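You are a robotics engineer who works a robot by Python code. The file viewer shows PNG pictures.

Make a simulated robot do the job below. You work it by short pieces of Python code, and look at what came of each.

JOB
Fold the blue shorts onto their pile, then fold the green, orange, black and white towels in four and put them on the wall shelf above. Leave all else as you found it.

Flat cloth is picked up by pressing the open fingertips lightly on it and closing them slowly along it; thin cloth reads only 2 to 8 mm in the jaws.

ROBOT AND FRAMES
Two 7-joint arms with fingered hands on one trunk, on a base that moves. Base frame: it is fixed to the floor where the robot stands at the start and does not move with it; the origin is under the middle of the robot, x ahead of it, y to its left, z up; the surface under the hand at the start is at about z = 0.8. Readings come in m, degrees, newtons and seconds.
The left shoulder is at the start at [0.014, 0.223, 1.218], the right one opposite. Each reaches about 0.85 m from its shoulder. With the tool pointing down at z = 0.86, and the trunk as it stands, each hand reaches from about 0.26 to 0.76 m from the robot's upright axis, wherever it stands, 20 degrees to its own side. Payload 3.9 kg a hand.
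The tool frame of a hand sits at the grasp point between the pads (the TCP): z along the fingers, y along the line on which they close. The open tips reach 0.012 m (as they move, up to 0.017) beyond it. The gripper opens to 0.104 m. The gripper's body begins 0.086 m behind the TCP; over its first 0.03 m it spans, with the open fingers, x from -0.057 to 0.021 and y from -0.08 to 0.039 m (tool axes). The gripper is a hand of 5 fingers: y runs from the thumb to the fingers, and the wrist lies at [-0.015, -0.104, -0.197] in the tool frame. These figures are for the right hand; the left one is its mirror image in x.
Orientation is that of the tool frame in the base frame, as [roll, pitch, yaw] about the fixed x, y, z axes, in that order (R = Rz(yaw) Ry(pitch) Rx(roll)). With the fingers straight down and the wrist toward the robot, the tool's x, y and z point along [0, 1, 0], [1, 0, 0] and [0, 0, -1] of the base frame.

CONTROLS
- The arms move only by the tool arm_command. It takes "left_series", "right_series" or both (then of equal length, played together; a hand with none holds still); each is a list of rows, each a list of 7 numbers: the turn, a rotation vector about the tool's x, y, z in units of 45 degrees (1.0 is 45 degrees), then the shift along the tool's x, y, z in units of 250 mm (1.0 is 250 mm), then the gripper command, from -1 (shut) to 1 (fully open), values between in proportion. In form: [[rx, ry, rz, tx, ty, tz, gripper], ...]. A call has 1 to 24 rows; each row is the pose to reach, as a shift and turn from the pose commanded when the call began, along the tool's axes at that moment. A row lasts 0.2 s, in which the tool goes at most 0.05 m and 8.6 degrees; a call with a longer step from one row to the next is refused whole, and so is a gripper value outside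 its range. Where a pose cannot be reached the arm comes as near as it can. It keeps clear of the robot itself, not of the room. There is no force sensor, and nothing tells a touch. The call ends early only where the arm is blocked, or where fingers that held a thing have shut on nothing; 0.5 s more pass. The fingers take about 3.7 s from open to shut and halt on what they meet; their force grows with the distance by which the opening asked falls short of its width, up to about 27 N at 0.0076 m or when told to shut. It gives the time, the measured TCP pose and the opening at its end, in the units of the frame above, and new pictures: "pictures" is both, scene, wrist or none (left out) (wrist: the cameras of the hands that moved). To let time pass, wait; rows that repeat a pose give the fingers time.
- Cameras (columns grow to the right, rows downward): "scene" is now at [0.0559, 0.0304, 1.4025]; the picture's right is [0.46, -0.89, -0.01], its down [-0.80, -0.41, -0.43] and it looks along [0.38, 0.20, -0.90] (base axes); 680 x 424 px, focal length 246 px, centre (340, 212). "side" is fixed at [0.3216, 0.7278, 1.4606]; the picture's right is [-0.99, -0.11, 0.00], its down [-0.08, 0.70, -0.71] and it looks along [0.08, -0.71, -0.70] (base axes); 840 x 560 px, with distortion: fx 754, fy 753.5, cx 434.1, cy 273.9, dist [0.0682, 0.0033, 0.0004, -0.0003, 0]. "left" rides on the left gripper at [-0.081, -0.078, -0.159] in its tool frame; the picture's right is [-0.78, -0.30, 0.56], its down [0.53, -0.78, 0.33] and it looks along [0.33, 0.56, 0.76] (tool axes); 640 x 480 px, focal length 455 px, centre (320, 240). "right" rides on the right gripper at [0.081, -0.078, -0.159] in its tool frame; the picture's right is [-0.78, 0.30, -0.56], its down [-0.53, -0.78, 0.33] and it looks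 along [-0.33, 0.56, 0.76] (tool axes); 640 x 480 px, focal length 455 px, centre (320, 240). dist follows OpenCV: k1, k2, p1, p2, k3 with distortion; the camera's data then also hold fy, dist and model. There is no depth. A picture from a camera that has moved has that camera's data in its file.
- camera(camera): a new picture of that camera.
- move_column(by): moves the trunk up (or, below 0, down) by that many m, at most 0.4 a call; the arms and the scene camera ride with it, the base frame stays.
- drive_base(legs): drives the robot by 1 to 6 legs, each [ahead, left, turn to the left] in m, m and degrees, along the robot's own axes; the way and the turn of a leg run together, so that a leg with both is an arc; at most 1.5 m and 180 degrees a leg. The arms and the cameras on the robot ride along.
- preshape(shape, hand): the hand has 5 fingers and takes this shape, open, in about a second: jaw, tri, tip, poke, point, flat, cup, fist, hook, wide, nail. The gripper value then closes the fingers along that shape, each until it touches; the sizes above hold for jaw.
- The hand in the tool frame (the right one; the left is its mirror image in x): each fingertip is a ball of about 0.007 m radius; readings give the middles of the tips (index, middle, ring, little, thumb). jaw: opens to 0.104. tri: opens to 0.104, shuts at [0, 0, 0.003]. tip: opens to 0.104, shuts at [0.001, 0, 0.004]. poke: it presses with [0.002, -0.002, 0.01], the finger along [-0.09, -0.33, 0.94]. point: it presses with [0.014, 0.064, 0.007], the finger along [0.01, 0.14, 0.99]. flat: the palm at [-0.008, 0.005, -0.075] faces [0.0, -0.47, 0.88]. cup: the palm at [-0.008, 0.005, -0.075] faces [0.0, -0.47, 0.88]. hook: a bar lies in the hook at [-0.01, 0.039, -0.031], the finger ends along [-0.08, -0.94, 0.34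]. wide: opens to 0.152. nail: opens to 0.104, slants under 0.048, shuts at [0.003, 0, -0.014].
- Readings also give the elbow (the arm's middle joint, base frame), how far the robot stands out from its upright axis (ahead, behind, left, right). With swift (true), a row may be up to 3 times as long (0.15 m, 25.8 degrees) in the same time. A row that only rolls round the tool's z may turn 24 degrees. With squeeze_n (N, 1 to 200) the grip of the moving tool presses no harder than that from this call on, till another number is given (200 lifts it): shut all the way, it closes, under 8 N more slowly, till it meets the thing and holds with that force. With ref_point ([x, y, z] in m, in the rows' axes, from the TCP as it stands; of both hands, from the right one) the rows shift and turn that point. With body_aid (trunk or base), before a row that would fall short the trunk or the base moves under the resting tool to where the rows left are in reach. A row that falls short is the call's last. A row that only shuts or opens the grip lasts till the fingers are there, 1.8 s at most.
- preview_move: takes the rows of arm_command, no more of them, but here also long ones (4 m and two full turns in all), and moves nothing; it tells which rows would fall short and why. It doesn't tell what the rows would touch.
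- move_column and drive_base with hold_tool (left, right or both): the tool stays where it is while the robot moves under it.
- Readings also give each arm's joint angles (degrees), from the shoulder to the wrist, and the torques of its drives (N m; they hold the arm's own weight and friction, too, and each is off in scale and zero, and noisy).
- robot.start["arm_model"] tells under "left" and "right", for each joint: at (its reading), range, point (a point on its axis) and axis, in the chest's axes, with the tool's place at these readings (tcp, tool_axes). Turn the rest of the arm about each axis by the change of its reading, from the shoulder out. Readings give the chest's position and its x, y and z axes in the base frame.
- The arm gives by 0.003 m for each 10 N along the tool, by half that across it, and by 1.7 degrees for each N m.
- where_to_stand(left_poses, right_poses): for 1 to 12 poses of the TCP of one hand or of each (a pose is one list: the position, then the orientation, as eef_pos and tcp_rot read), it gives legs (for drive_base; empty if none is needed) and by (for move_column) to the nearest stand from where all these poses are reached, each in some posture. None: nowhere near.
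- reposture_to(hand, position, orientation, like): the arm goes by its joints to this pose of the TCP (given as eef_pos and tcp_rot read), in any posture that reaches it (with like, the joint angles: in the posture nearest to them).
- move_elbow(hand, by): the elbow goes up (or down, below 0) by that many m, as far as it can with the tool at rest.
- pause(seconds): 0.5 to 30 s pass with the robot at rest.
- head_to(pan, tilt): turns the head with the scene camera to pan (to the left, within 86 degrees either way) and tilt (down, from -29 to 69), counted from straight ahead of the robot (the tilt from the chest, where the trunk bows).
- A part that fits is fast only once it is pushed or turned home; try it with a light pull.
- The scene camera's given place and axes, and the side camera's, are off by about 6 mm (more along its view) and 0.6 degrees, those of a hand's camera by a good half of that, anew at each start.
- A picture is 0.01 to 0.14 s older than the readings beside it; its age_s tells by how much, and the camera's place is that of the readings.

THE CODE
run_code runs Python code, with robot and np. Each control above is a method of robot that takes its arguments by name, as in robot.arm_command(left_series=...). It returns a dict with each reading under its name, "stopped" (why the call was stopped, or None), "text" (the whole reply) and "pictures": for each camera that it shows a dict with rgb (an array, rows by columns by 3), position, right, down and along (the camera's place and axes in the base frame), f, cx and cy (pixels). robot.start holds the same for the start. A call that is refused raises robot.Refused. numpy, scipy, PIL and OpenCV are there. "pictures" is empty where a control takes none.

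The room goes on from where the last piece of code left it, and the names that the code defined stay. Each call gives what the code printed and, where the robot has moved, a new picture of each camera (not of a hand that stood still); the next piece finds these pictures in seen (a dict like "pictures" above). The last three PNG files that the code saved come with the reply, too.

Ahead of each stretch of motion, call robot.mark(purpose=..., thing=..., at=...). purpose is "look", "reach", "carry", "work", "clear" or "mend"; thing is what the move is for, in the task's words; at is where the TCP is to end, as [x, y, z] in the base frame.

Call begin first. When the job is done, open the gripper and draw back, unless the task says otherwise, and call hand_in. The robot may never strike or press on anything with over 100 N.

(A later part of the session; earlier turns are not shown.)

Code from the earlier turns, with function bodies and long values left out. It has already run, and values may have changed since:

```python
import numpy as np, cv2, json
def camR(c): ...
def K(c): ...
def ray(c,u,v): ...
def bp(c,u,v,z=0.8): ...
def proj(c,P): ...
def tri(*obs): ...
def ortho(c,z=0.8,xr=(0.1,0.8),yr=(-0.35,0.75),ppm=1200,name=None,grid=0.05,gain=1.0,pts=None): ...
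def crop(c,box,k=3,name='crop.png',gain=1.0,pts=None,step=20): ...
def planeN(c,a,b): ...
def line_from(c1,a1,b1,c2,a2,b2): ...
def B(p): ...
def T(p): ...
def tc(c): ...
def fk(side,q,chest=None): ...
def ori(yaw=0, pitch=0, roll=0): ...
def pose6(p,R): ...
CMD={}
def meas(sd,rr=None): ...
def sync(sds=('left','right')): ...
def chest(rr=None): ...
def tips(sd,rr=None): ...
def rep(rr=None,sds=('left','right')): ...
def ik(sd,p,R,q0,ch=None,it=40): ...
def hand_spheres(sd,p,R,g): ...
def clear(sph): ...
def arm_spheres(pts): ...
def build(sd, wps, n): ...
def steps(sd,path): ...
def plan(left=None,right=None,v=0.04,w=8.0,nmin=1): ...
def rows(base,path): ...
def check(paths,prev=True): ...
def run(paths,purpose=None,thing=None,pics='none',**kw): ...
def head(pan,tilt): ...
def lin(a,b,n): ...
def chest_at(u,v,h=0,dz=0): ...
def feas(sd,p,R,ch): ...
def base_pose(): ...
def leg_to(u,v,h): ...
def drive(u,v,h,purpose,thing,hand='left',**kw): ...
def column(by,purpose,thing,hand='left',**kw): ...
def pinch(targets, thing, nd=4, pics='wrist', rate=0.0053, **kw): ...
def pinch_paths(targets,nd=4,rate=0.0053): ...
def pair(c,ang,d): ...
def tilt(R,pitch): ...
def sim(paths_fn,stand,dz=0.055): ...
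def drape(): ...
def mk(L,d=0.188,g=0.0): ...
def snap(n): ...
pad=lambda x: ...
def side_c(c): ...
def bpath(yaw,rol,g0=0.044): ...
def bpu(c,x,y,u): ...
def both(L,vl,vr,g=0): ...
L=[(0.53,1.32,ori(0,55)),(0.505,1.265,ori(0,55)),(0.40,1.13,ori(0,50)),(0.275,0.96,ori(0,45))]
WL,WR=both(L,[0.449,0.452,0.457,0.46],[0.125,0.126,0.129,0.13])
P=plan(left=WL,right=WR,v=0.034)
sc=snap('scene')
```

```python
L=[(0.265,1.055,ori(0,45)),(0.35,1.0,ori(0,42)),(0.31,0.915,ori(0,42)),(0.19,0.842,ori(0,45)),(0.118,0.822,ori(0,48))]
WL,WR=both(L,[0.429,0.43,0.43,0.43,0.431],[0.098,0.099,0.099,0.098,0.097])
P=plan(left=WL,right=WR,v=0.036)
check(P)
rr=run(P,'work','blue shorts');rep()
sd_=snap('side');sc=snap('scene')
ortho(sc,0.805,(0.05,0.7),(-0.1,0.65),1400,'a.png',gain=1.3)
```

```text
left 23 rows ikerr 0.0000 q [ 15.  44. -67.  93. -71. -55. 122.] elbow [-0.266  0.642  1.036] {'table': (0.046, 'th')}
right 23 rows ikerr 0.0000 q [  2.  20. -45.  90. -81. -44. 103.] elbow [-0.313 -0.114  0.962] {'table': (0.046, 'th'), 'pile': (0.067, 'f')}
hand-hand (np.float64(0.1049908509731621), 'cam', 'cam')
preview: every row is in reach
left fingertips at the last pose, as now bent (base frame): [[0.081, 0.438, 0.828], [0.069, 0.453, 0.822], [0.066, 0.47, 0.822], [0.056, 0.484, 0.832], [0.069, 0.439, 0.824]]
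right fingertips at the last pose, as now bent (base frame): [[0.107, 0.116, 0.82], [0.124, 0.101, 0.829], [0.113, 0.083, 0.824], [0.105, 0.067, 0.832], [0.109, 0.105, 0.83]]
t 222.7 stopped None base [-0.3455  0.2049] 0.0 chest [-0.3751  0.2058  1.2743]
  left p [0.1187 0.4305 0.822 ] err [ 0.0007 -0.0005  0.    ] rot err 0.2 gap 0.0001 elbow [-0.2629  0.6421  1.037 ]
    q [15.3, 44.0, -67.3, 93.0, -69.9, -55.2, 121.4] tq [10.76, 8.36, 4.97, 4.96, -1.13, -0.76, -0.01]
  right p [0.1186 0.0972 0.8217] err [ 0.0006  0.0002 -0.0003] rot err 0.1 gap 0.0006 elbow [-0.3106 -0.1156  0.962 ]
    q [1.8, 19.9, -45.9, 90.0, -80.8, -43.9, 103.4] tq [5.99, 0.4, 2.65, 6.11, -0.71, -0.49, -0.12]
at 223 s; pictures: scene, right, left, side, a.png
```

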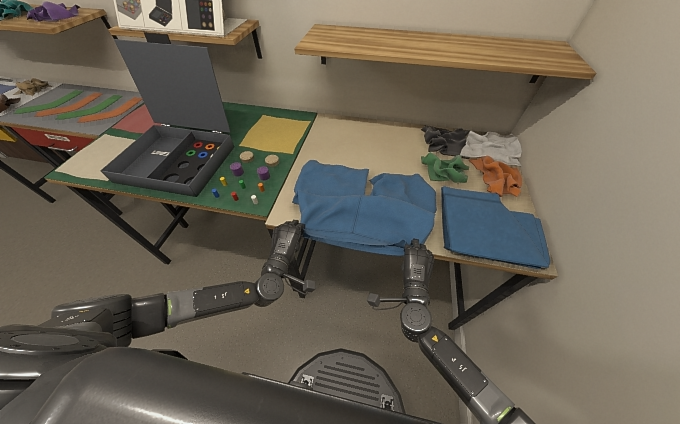

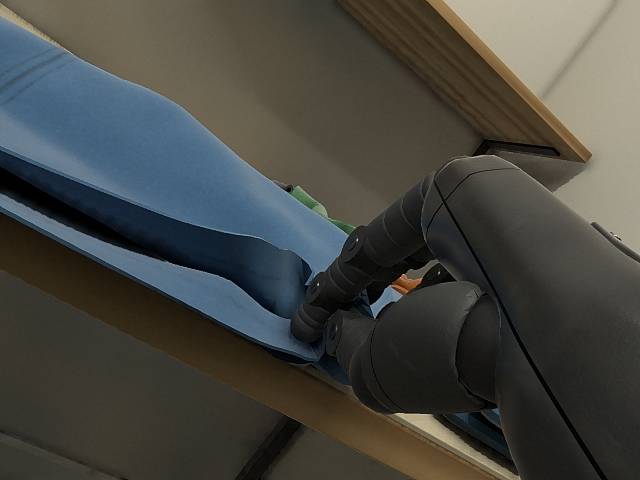

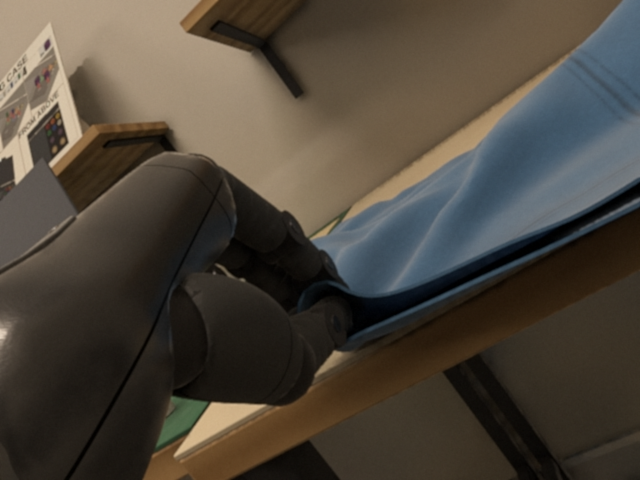

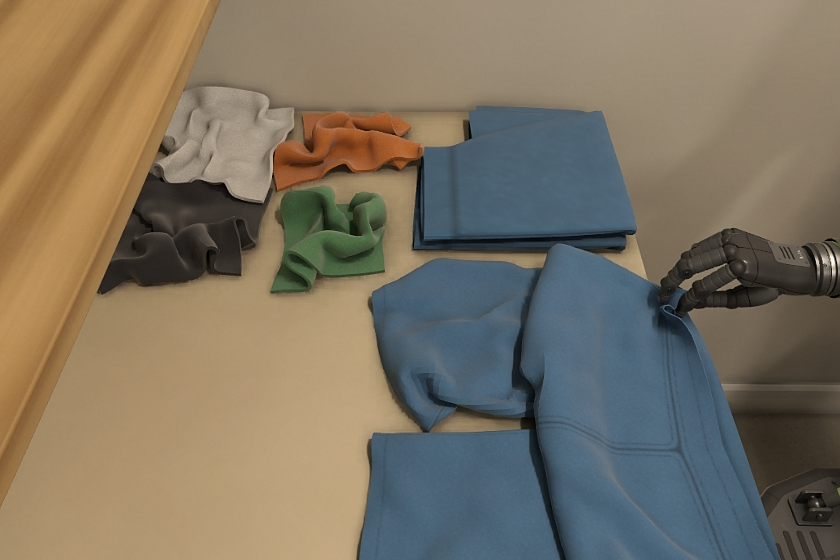

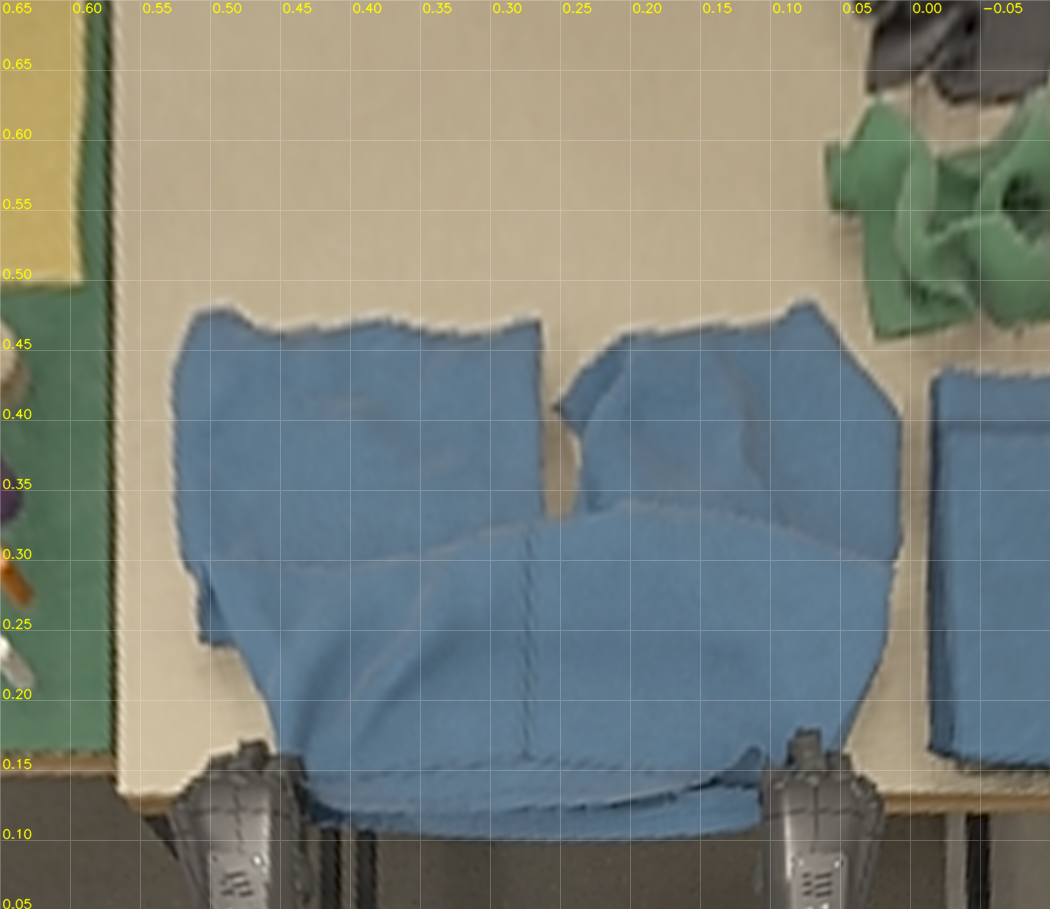

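```python
p,R,g=CMD['right']
a=(p+[0,-0.002,-0.004],R,0.024)
P1=lin((p,R,0.0),a,4)+[a]
CMD_=CMD['right'];CMD['right']=a
P2=plan(right=[((0.085,0.085,0.818),ori(0,50),0.03),((0.045,0.02,0.81),ori(5,50,5),0.05)],v=0.02)
CMD['right']=CMD_
P={'right':P1+P2['right']};check(P)
rr=run(P,'clear','blue shorts');rep()
sd_=snap('side');cr=snap('right')
crop(sd_,(560,220,840,560),3,'a.png',gain=1.3)
```

```text
right 12 rows ikerr 0.0003 q [ -6.  40. -49.  96. -95. -44. 132.] elbow [-0.35  -0.215  1.013] {'table': (0.064, 'f'), 'wall': (0.063, 'elbow'), 'pile': (0.079, 'f')}
preview: every row is in reach
right fingertips at the last pose, as now bent (base frame): [[0.043, 0.031, 0.808], [0.062, 0.019, 0.817], [0.054, -0.001, 0.81], [0.048, -0.018, 0.818], [0.047, 0.02, 0.818]]
t 225.6 stopped None base [-0.3455  0.2049] 0.0 chest [-0.3756  0.2049  1.2743]
  left p [0.1162 0.4211 0.8223] err [-0.0018 -0.0099  0.0003] rot err 1.0 gap 0.0001 elbow [-0.262   0.6409  1.036 ]
    q [15.2, 43.6, -67.6, 93.4, -70.1, -54.9, 121.5] tq [11.27, 20.24, 9.27, -2.64, 0.45, -4.69, -0.44]
  right p [0.0438 0.027  0.8086] err [-0.0012  0.007  -0.0014] rot err 1.3 gap 0.0528 elbow [-0.3493 -0.2137  1.012 ]
    q [-5.9, 39.3, -49.4, 96.1, -95.9, -42.9, 131.2] tq [2.99, 10.82, 8.53, 1.67, 0.94, -3.91, -0.09]
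at 226 s; pictures: scene, right, left, side, a.png
```

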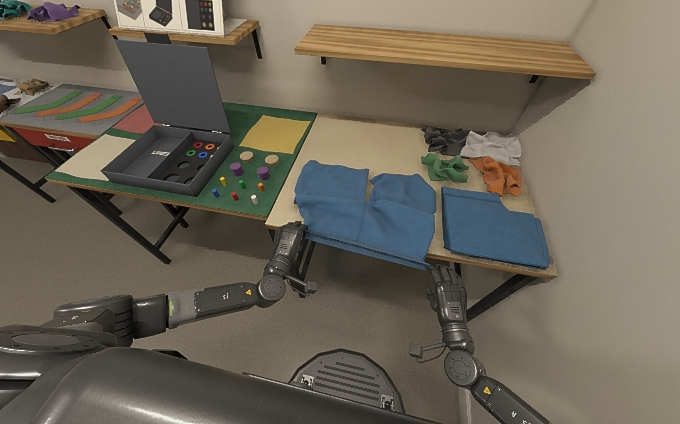

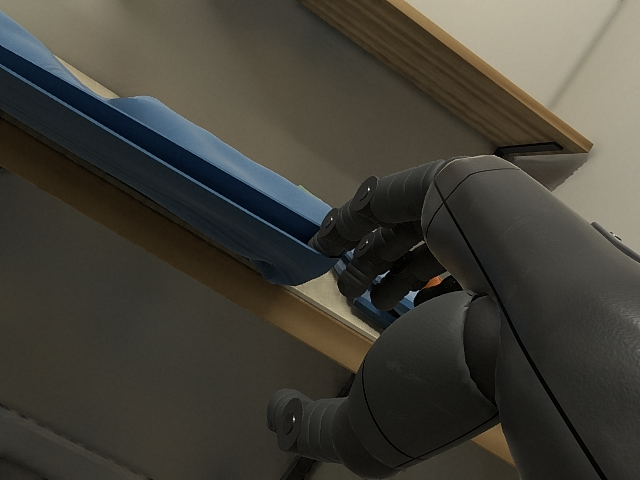

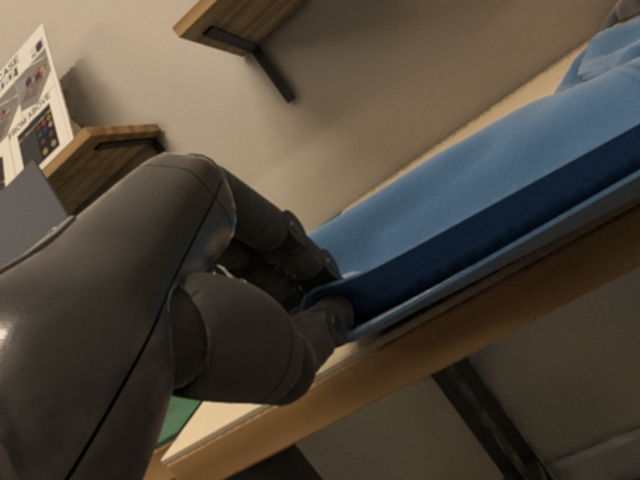

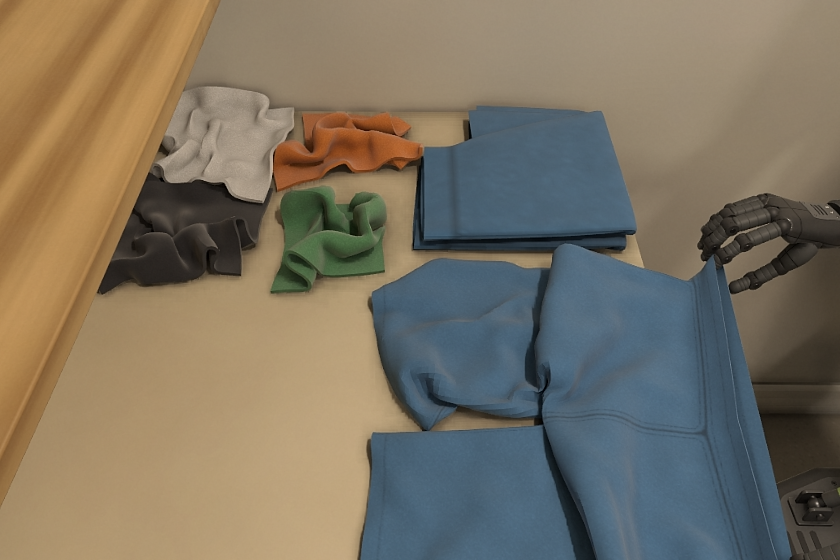

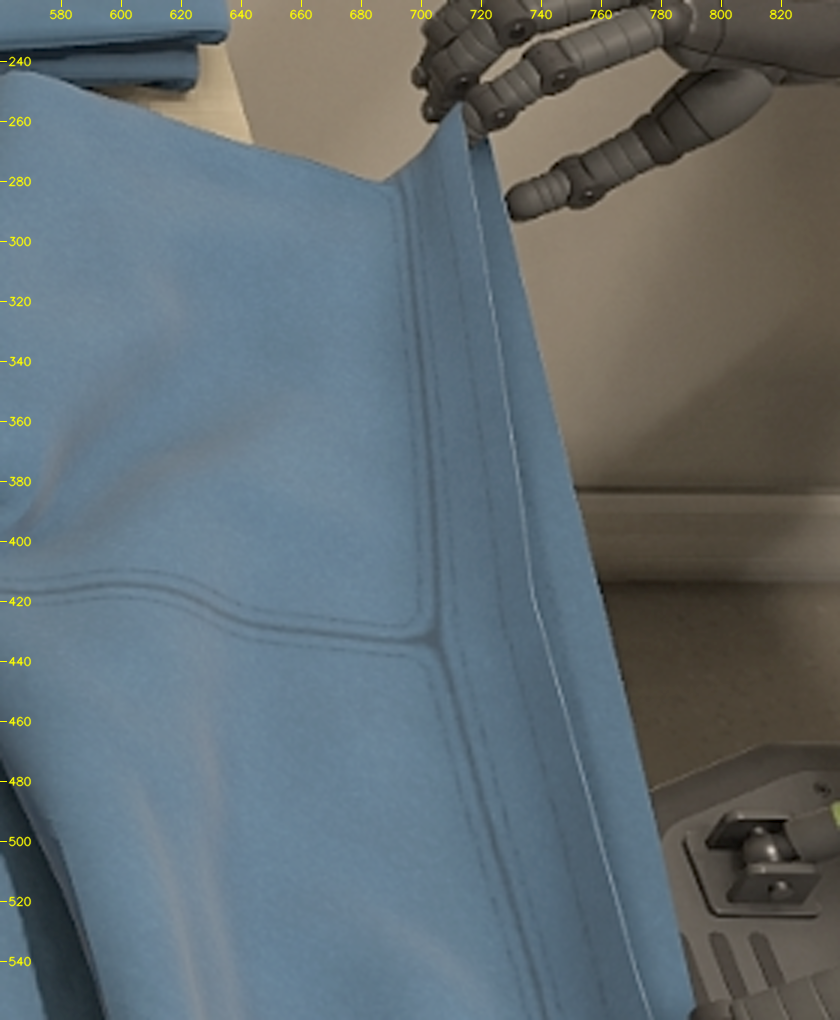

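```python
print(tips('right'))
P=plan(right=[((0.065,0.04,0.812),ori(3,50,3),0.045),((0.098,0.056,0.81),ori(0,50,0),0.04),((0.098,0.072,0.81),ori(0,50,0),0.04)],v=0.018)
check(P,prev=False)
rr=run(P,'mend','blue shorts');rep();print(tips('right'))
sd_=snap('side');cr=snap('right')
crop(sd_,(600,220,800,420),5,'a.png',gain=1.3)
crop(cr,(200,160,460,400),4,'b.png',gain=1.6)
```

```text
[[ 0.0703  0.0397  0.8358]
 [ 0.0692  0.0195  0.8299]
 [ 0.0703  0.0008  0.8324]
 [ 0.0657 -0.0148  0.8406]
 [ 0.0252  0.0248  0.7813]]
right 8 rows ikerr 0.0003 q [ -1.  23. -46.  89. -88. -45. 112.] elbow [-0.327 -0.134  0.968] {'table': (0.071, 'f'), 'wall': (0.071, 'elbow'), 'pile': (0.071, 'f')}
t 227.9 stopped None base [-0.3455  0.2049] 0.0 chest [-0.3754  0.2057  1.2743]
  left p [0.1188 0.431  0.8218] err [ 0.0008 -0.     -0.0002] rot err 0.2 gap 0.0001 elbow [-0.2628  0.643   1.037 ]
    q [15.3, 44.0, -67.3, 92.9, -70.0, -55.2, 121.6] tq [10.7, 7.98, 4.74, 5.3, -1.11, -0.79, 0.07]
  right p [0.0982 0.0715 0.8097] err [ 0.0002 -0.0005 -0.0003] rot err 0.2 gap 0.0398 elbow [-0.3261 -0.1359  0.969 ]
    q [-1.0, 23.5, -46.3, 89.4, -88.3, -45.5, 113.0] tq [4.49, 1.77, 2.53, 6.43, -0.86, -0.53, 0.03]
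[[0.1175 0.0777 0.8268]
 [0.119  0.0599 0.8276]
 [0.1161 0.0435 0.8306]
 [0.1083 0.0288 0.84  ]
 [0.0833 0.0718 0.7864]]
at 228 s; pictures: scene, right, left, side, a.png, b.png
```

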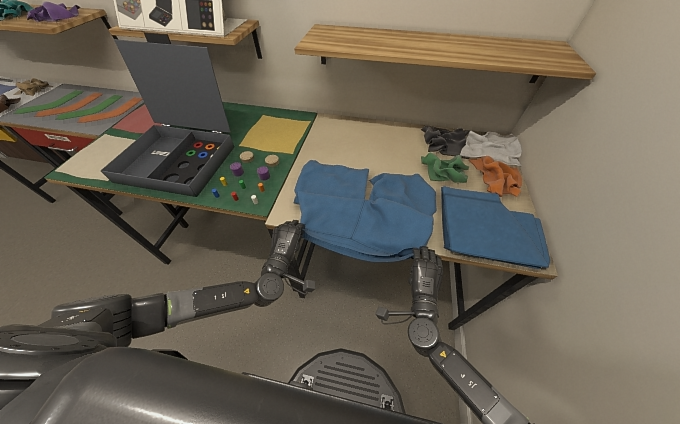

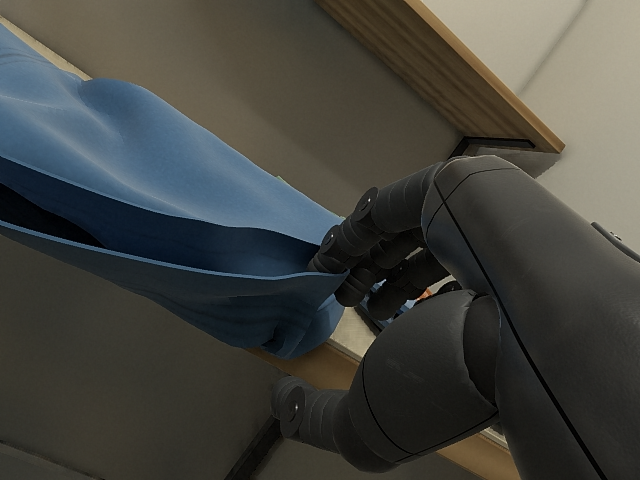

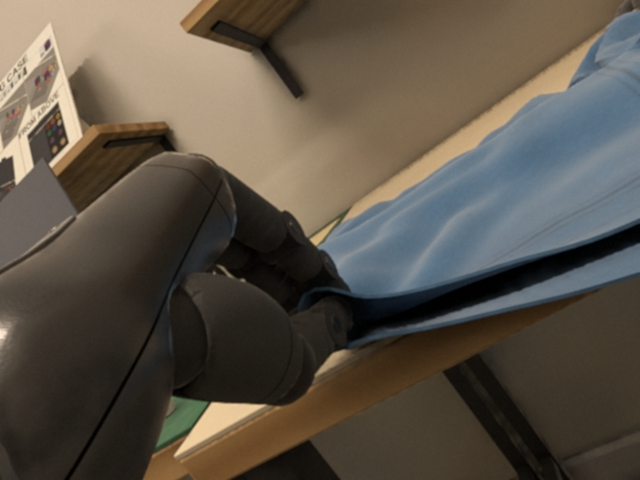

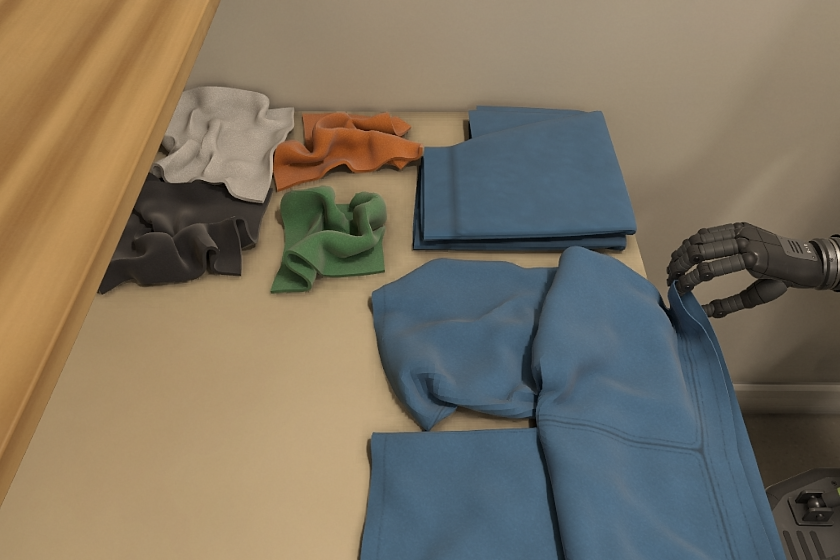

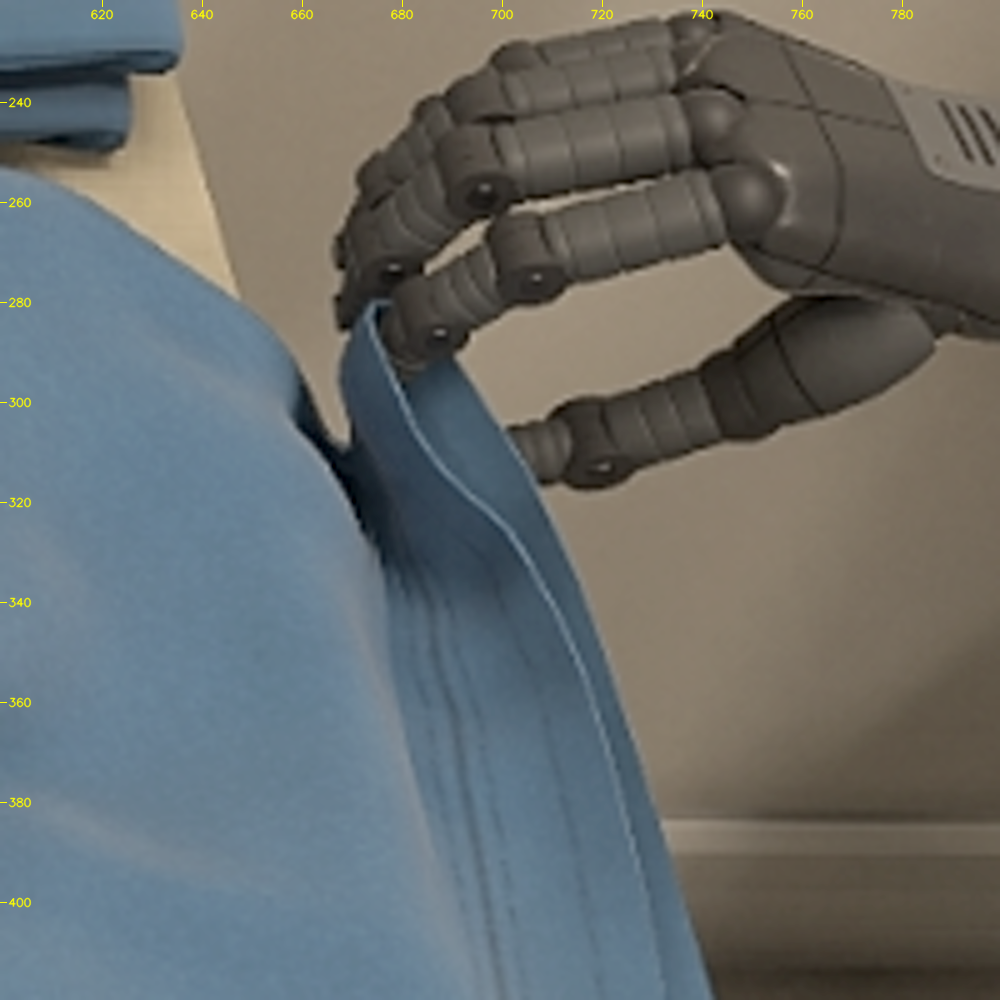

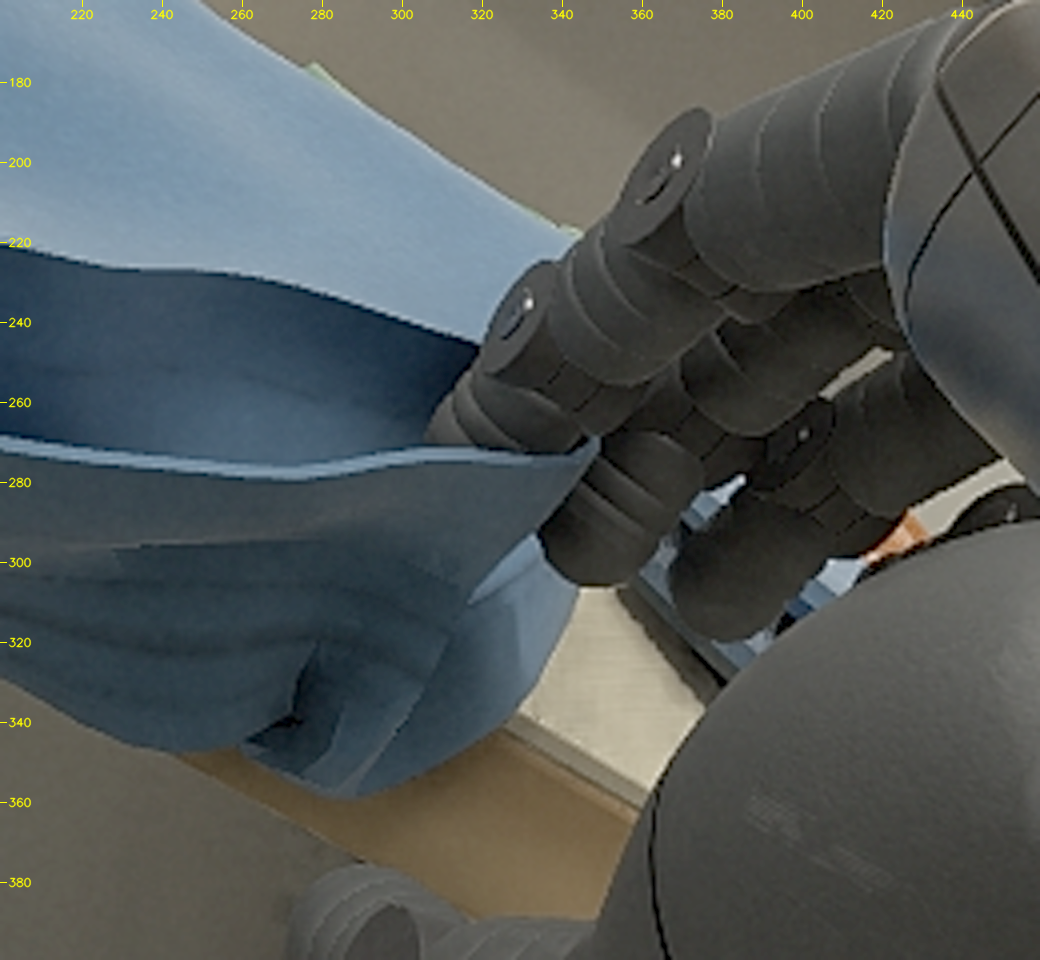

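```python
p,R,g=CMD['right']
b=(p+R[:,1]*0.014,R,0.0)
P1=lin((p,R,g),b,7)+[b]
CMD_=CMD['right'];CMD['right']=b
P2=plan(right=[((0.15,0.09,0.89),ori(0,48),0),((0.265,0.135,0.925),ori(0,45),0),((0.255,0.125,0.875),ori(0,45),0),((0.18,0.095,0.84),ori(0,52),0),((0.122,0.08,0.819),ori(0,65),0)],v=0.03)
CMD['right']=CMD_
P={'right':P1+P2['right']};check(P)
print(max(np.linalg.norm(x[0]-CMD['left'][0]) for x in P2['right']))
```

```text
right 32 rows ikerr 0.0000 q [   6.   19.  -53.   73. -108.  -58.  133.] elbow [-0.291 -0.112  0.964] {'table': (0.041, 'th'), 'pile': (0.06, 'f')}
preview: every row is in reach
right fingertips at the last pose, as now bent (base frame): [[0.127, 0.102, 0.841], [0.129, 0.085, 0.841], [0.127, 0.068, 0.844], [0.119, 0.052, 0.85], [0.103, 0.093, 0.792]]
0.3575611230810442
at 228 s; pictures: scene, side
```

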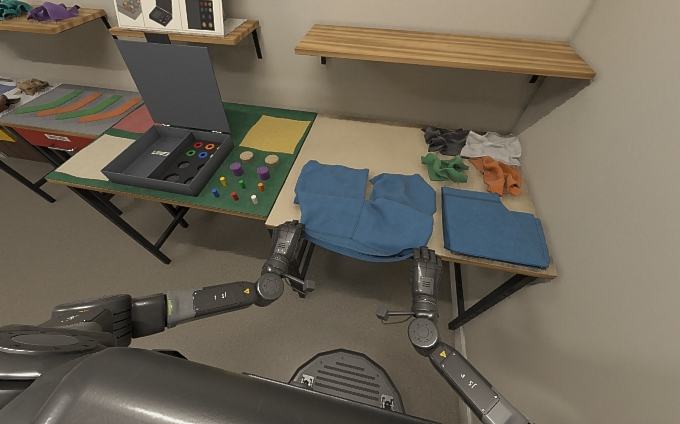

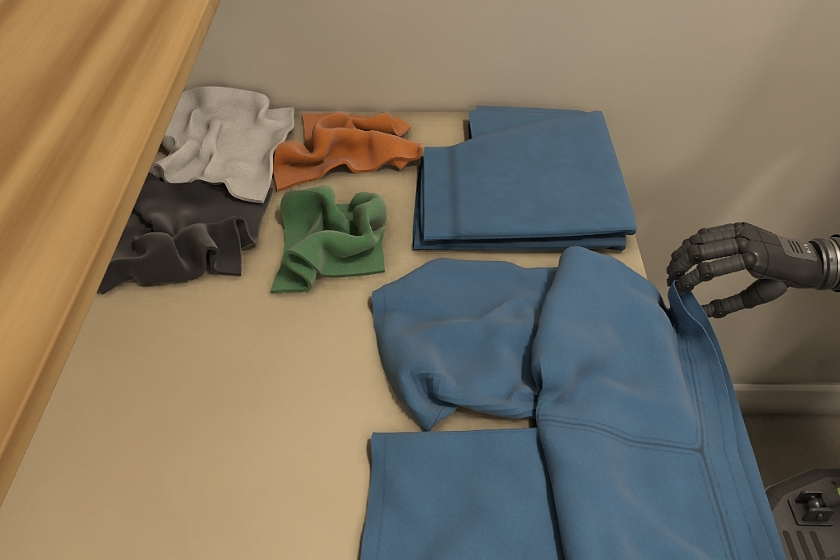

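```python
rr=run({'right':P1},'mend','blue shorts');print(rr['right_finger_gap'],rr['right_fingertips'])
cr=snap('right');crop(cr,(200,200,460,440),4,'a.png',gain=1.6)
```

```text
0.0 [[0.0058, 0.0071, 0.005], [-0.0107, 0.0006, 0.0044], [-0.0286, 0.0001, -0.0012], [-0.0435, 0.0027, -0.0115], [-0.0019, -0.007, 0.0044]]
at 230 s; pictures: scene, right, side, a.png
```

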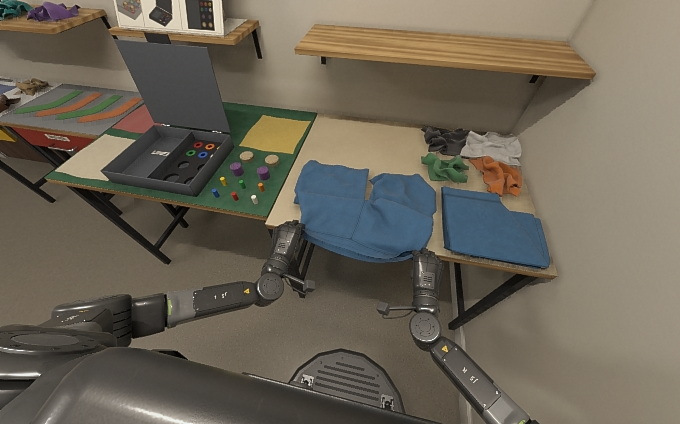

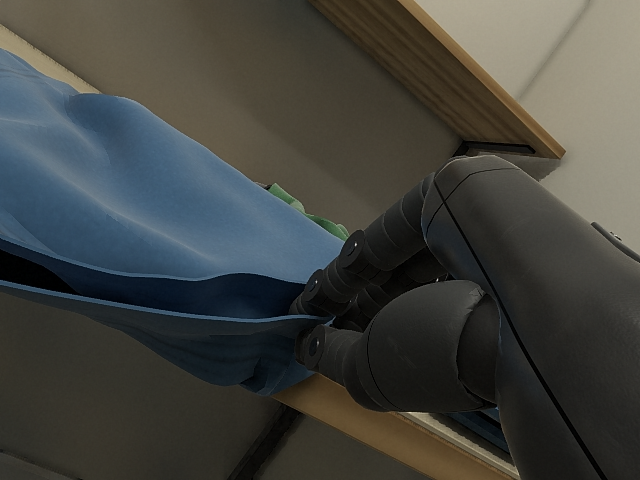

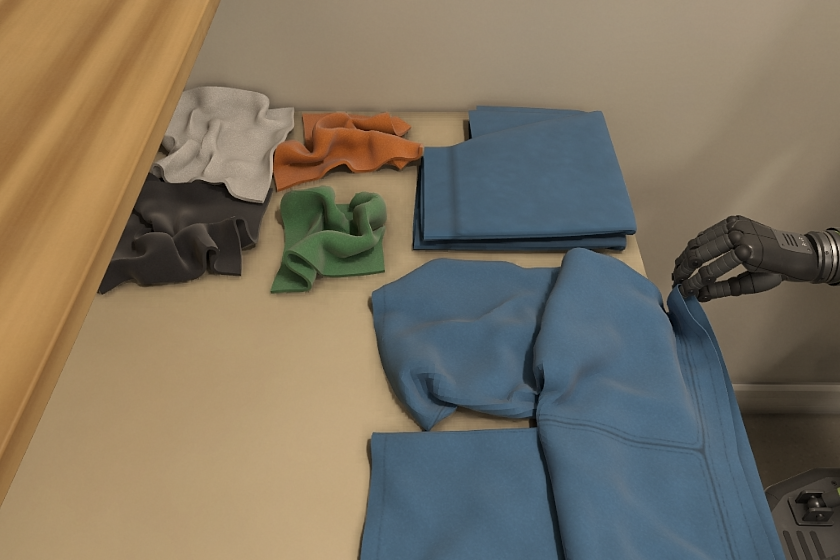

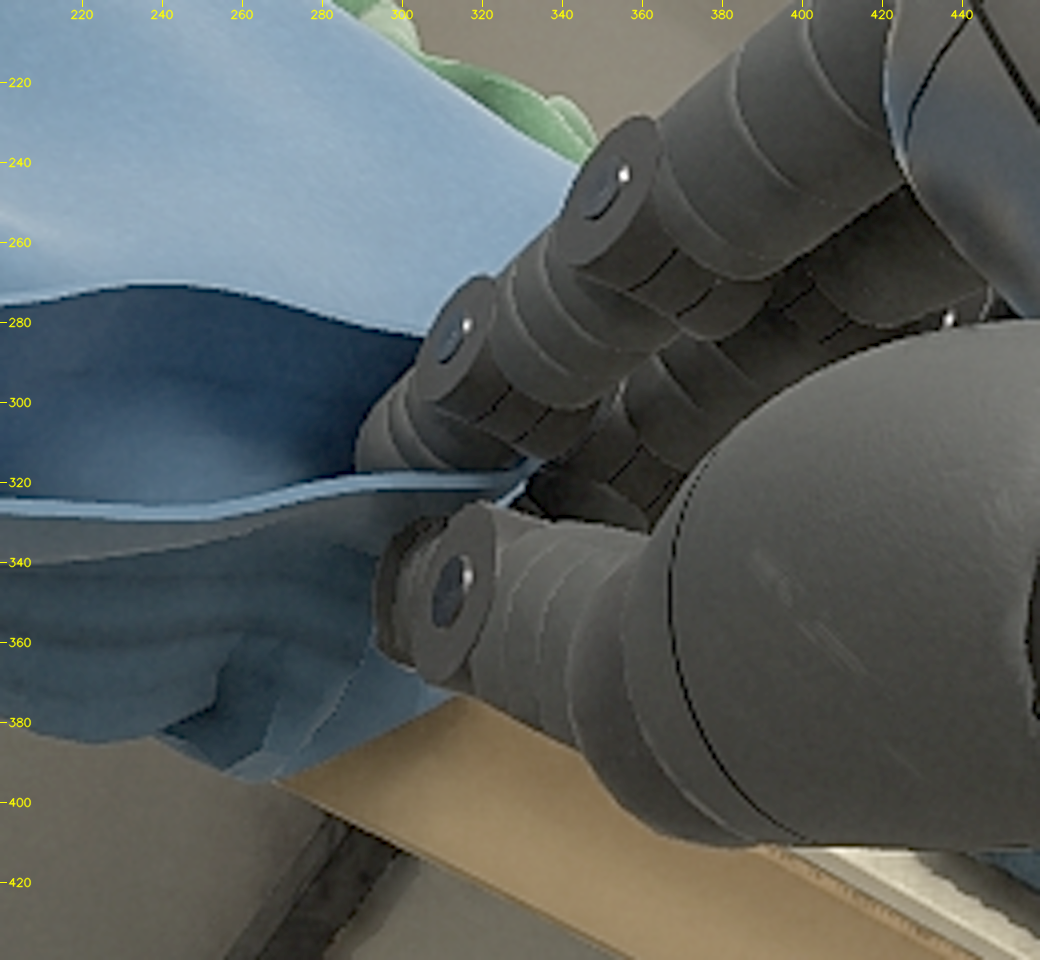

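```python
P=plan(right=[((0.15,0.09,0.89),ori(0,48),0),((0.265,0.135,0.925),ori(0,45),0),((0.255,0.125,0.875),ori(0,45),0),((0.18,0.09,0.84),ori(0,52),0),((0.114,0.072,0.817),ori(0,66),0)],v=0.03)
rr=run(P,'mend','blue shorts');rep()
sd_=snap('side');cr=snap('right')
crop(sd_,(520,220,820,560),3,'a.png',gain=1.3)
```

```text
t 235.7 stopped None base [-0.3455  0.2049] 0.0 chest [-0.3753  0.2057  1.2741]
  left p [0.1187 0.4308 0.8218] err [ 0.0007 -0.0002 -0.0002] rot err 0.2 gap 0.0001 elbow [-0.2628  0.643   1.037 ]
    q [15.3, 44.1, -67.3, 92.9, -70.0, -55.2, 121.6] tq [10.8, 7.94, 4.95, 5.35, -1.04, -0.78, 0.04]
  right p [0.1144 0.0718 0.8163] err [ 0.0004 -0.0002 -0.0007] rot err 0.3 gap 0.0 elbow [-0.2931 -0.1206  0.966 ]
    q [5.6, 21.0, -53.8, 73.5, -107.9, -60.3, 134.4] tq [5.66, 1.57, 2.71, 5.73, -0.63, -0.84, -0.09]
at 236 s; pictures: scene, right, side, a.png
```

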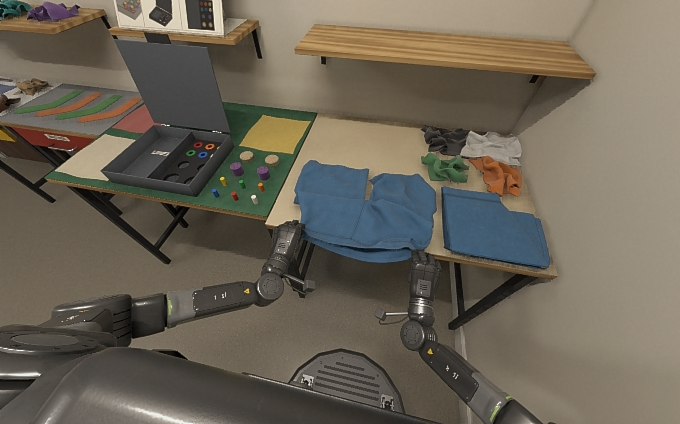

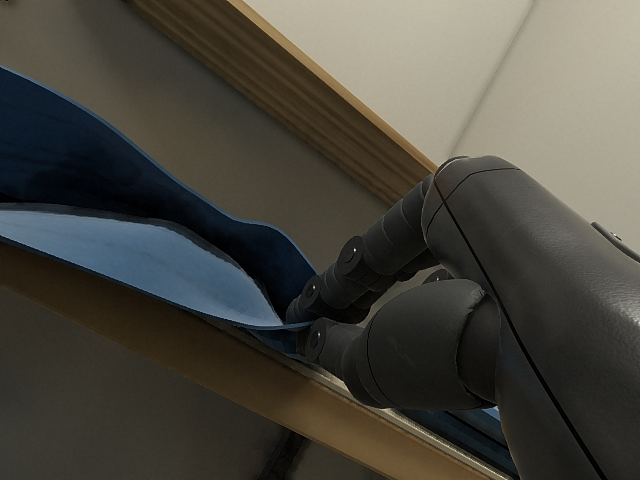

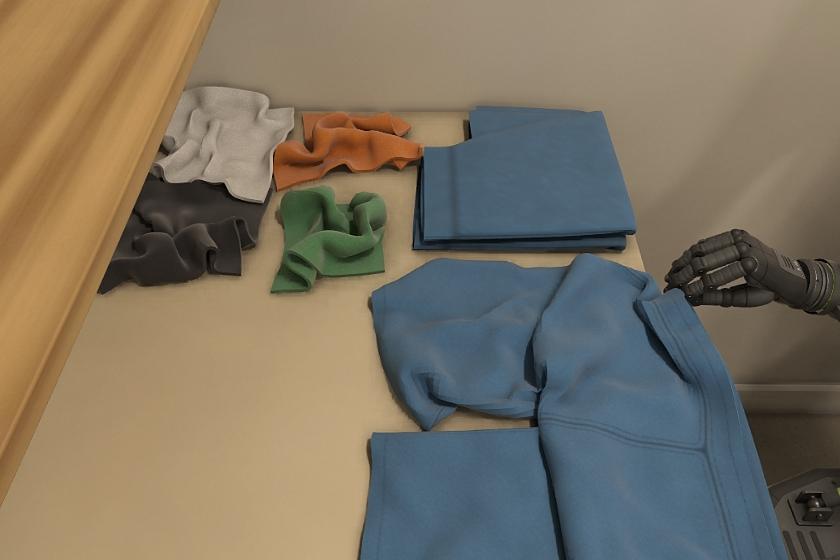

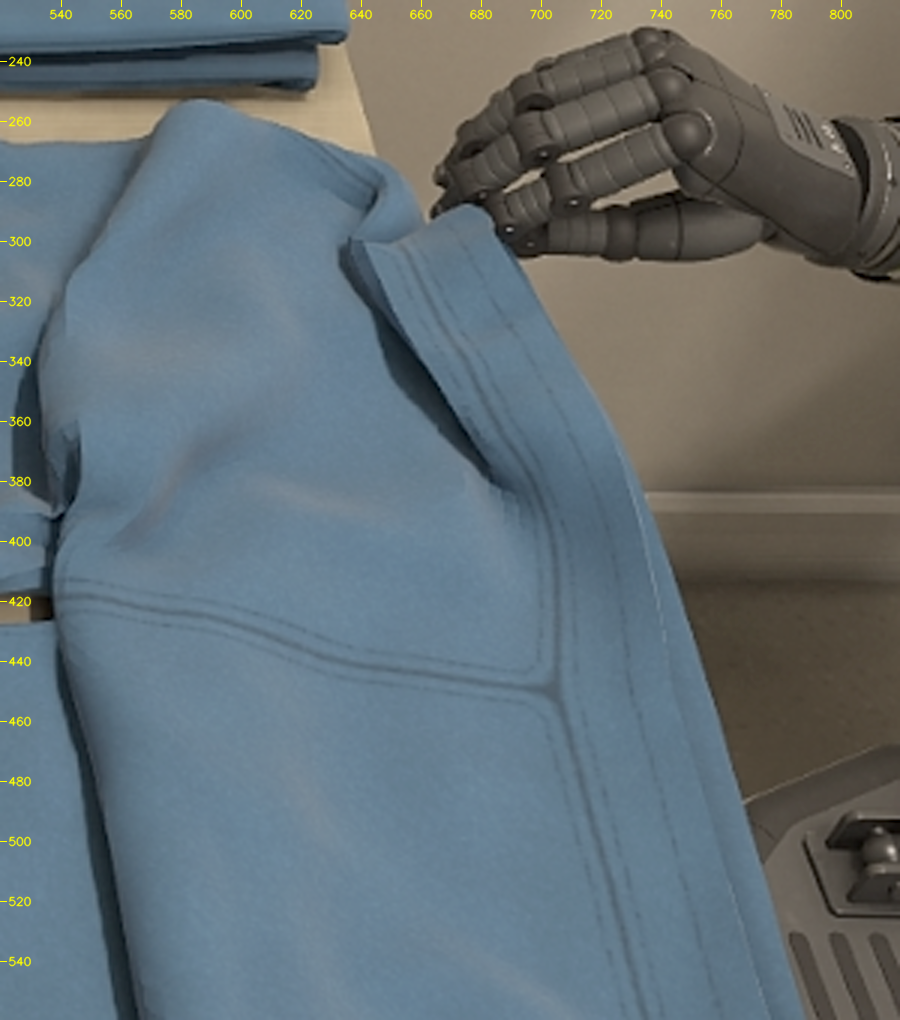

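```python
p,R,g=CMD['right']
a=(p+[0.002,0.003,0.001],R,0.016)
P1=lin((p,R,0.0),a,3)+[a]
b=(p+[-0.022,0.006,0.008],R,0.022);c=(p+[-0.052,0.006,0.008],R,0.04)
P={'right':P1+lin(a,b,3)+lin(b,c,3)}
rr=run(P,'clear','blue shorts');rep()
sd_=snap('side');cr=snap('right')
crop(sd_,(520,220,820,560),3,'a.png',gain=1.3)
```

```text
t 238.2 stopped None base [-0.3455  0.2049] 0.0 chest [-0.3756  0.2057  1.2741]
  left p [0.1185 0.4308 0.8219] err [ 0.0005 -0.0002 -0.0001] rot err 0.2 gap 0.0001 elbow [-0.2628  0.643   1.037 ]
    q [15.3, 44.1, -67.3, 92.9, -70.0, -55.2, 121.6] tq [10.43, 8.01, 4.86, 5.69, -1.08, -0.7, 0.01]
  right p [0.0625 0.0782 0.8248] err [ 0.0005  0.0002 -0.0002] rot err 0.2 gap 0.0409 elbow [-0.3278 -0.1337  0.968 ]
    q [-0.9, 23.5, -54.8, 81.5, -108.9, -63.7, 130.5] tq [4.52, 0.92, 2.02, 5.46, -0.9, -0.94, 0.03]
at 238 s; pictures: scene, right, side, a.png
```

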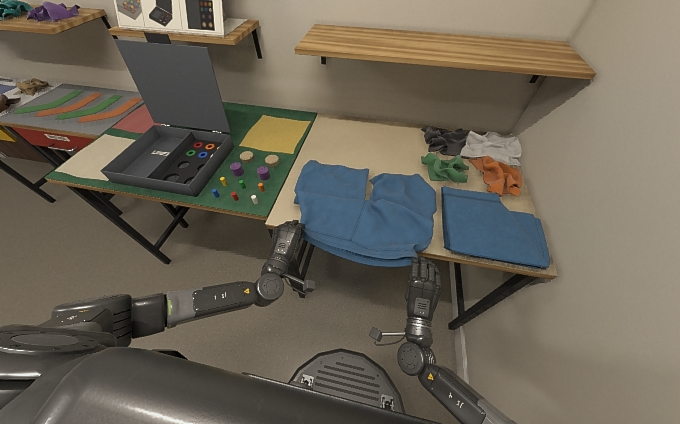

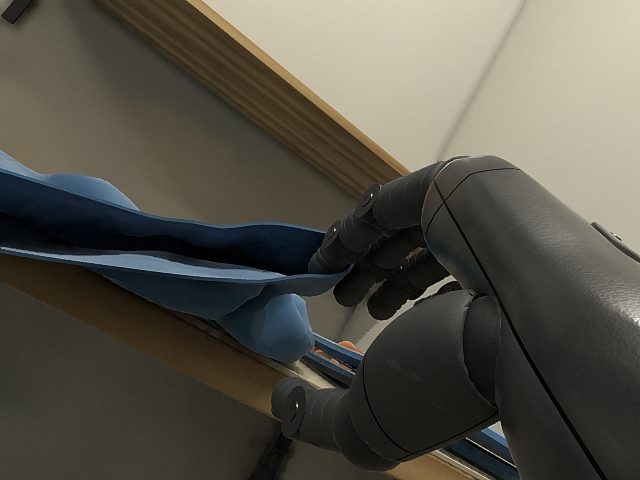

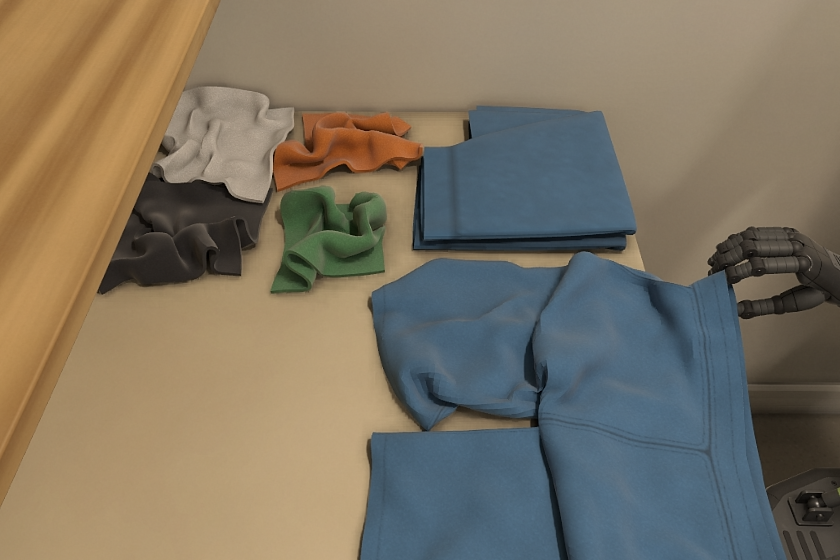

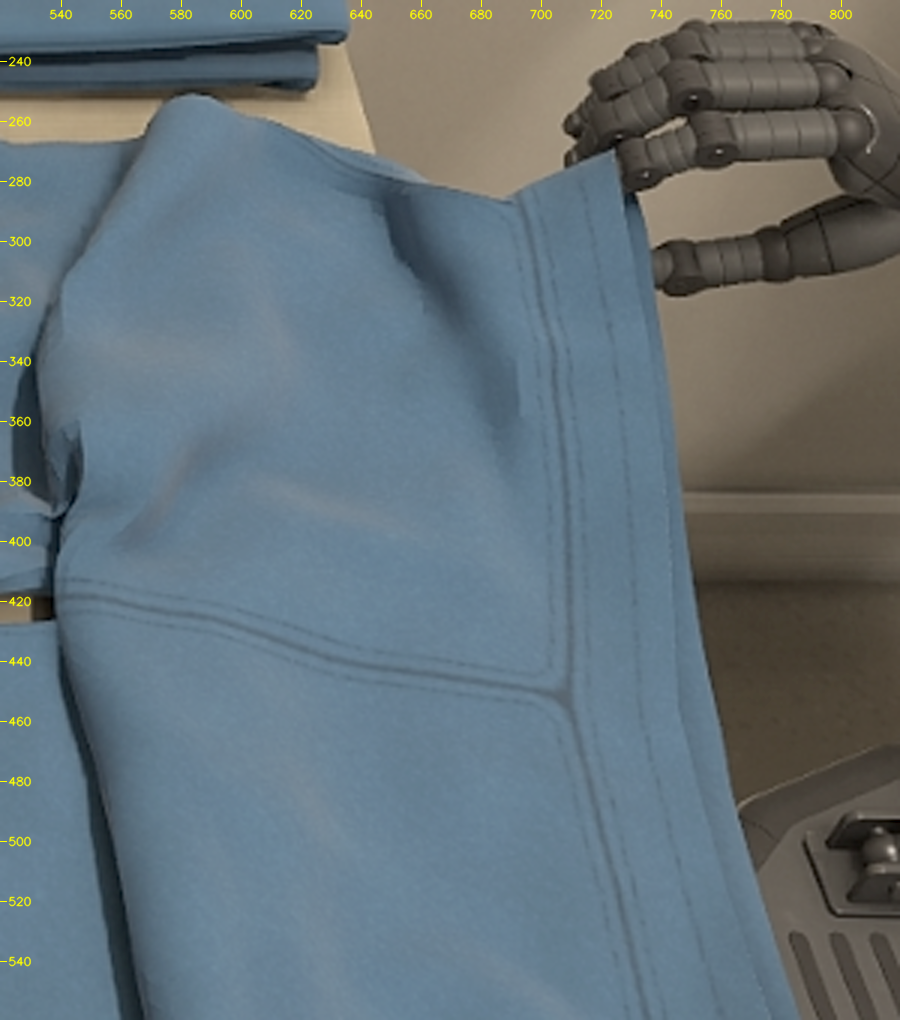

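```python
p,R,g=CMD['right']
b=(p+R[:,1]*0.02+[0.005,-0.003,0.005],R,0.0)
P1=lin((p,R,g),b,5)
CMD_=CMD['right'];CMD['right']=b
L=[(0.17,0.93,ori(0,52)),(0.29,1.01,ori(0,45)),(0.36,0.97,ori(0,42)),(0.32,0.905,ori(0,42)),(0.205,0.842,ori(0,48)),(0.134,0.82,ori(0,56))]
WL,WR=both(L,[0.431]*6,[0.074,0.072,0.072,0.072,0.07,0.068])
P2=plan(left=WL,right=WR,v=0.038)
CMD['right']=CMD_
P={'left':[CMD['left']]*5+P2['left'],'right':P1+P2['right']};check(P)
print(max(np.linalg.norm(a[0]-b[0]) for a,b in zip(P['left'],P['right'])))
```

```text
left 28 rows ikerr 0.0000 q [ 11.  37. -59.  83. -87. -54. 132.] elbow [-0.277  0.614  1.011] {'table': (0.036, 'th')}
right 28 rows ikerr 0.0002 q [   1.   19.  -41.   82. -102.  -42.  123.] elbow [-0.315 -0.11   0.961] {'table': (0.036, 'th'), 'pile': (0.04, 'f')}
hand-hand (np.float64(0.13106568768185564), 'cam', 'cam')
preview: every row is in reach
left fingertips at the last pose, as now bent (base frame): [[0.095, 0.44, 0.827], [0.085, 0.455, 0.82], [0.082, 0.472, 0.82], [0.071, 0.485, 0.829], [0.085, 0.441, 0.822]]
right fingertips at the last pose, as now bent (base frame): [[0.145, 0.092, 0.842], [0.145, 0.075, 0.839], [0.144, 0.058, 0.842], [0.137, 0.042, 0.851], [0.113, 0.082, 0.794]]
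0.363
at 238 s; pictures: scene, side
```

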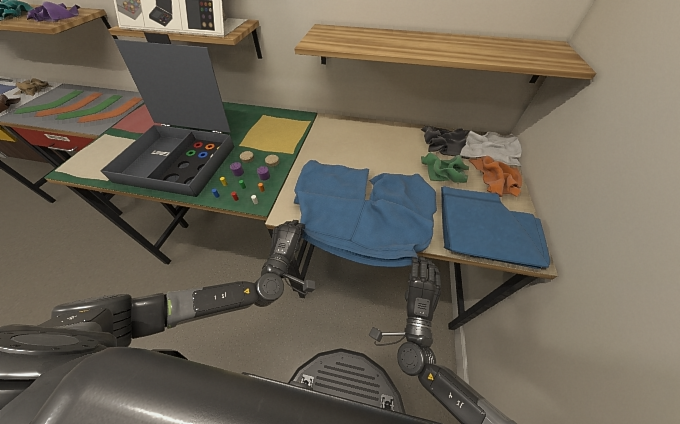

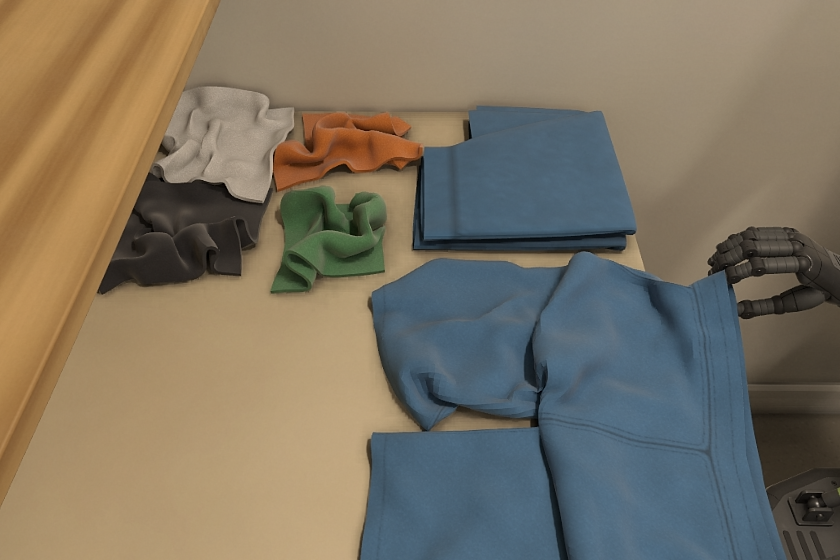

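```python
CMD['right']=b
L[-1]=(0.124,0.819,ori(0,56))
WL,WR=both(L,[0.431]*6,[0.074,0.072,0.072,0.072,0.07,0.068])
P2=plan(left=WL,right=WR,v=0.038)
CMD['right']=CMD_
P={'left':[CMD['left']]*5+P2['left'],'right':P1+P2['right']}
rr=run(P,'mend','blue shorts');rep()
sd_=snap('side');cr=snap('right')
crop(sd_,(480,220,820,560),3,'a.png',gain=1.3)
```

```text
t 245.6 stopped None base [-0.3455  0.2049] 0.0 chest [-0.375   0.2056  1.2741]
  left p [0.1249 0.4311 0.8187] err [ 0.0009  0.0001 -0.0003] rot err 0.2 gap 0.0001 elbow [-0.2766  0.6195  1.015 ]
    q [10.7, 38.8, -61.1, 84.5, -86.7, -56.0, 131.8] tq [10.6, 6.55, 4.22, 5.63, -0.83, -0.81, 0.0]
  right p [0.1246 0.0679 0.8192] err [ 0.0006 -0.0001  0.0002] rot err 0.1 gap 0.0 elbow [-0.3143 -0.1212  0.964 ]
    q [1.1, 20.8, -43.8, 83.5, -98.9, -45.2, 121.7] tq [6.06, 1.35, 2.85, 6.19, -0.64, -0.57, -0.06]
at 246 s; pictures: scene, right, left, side, a.png
```

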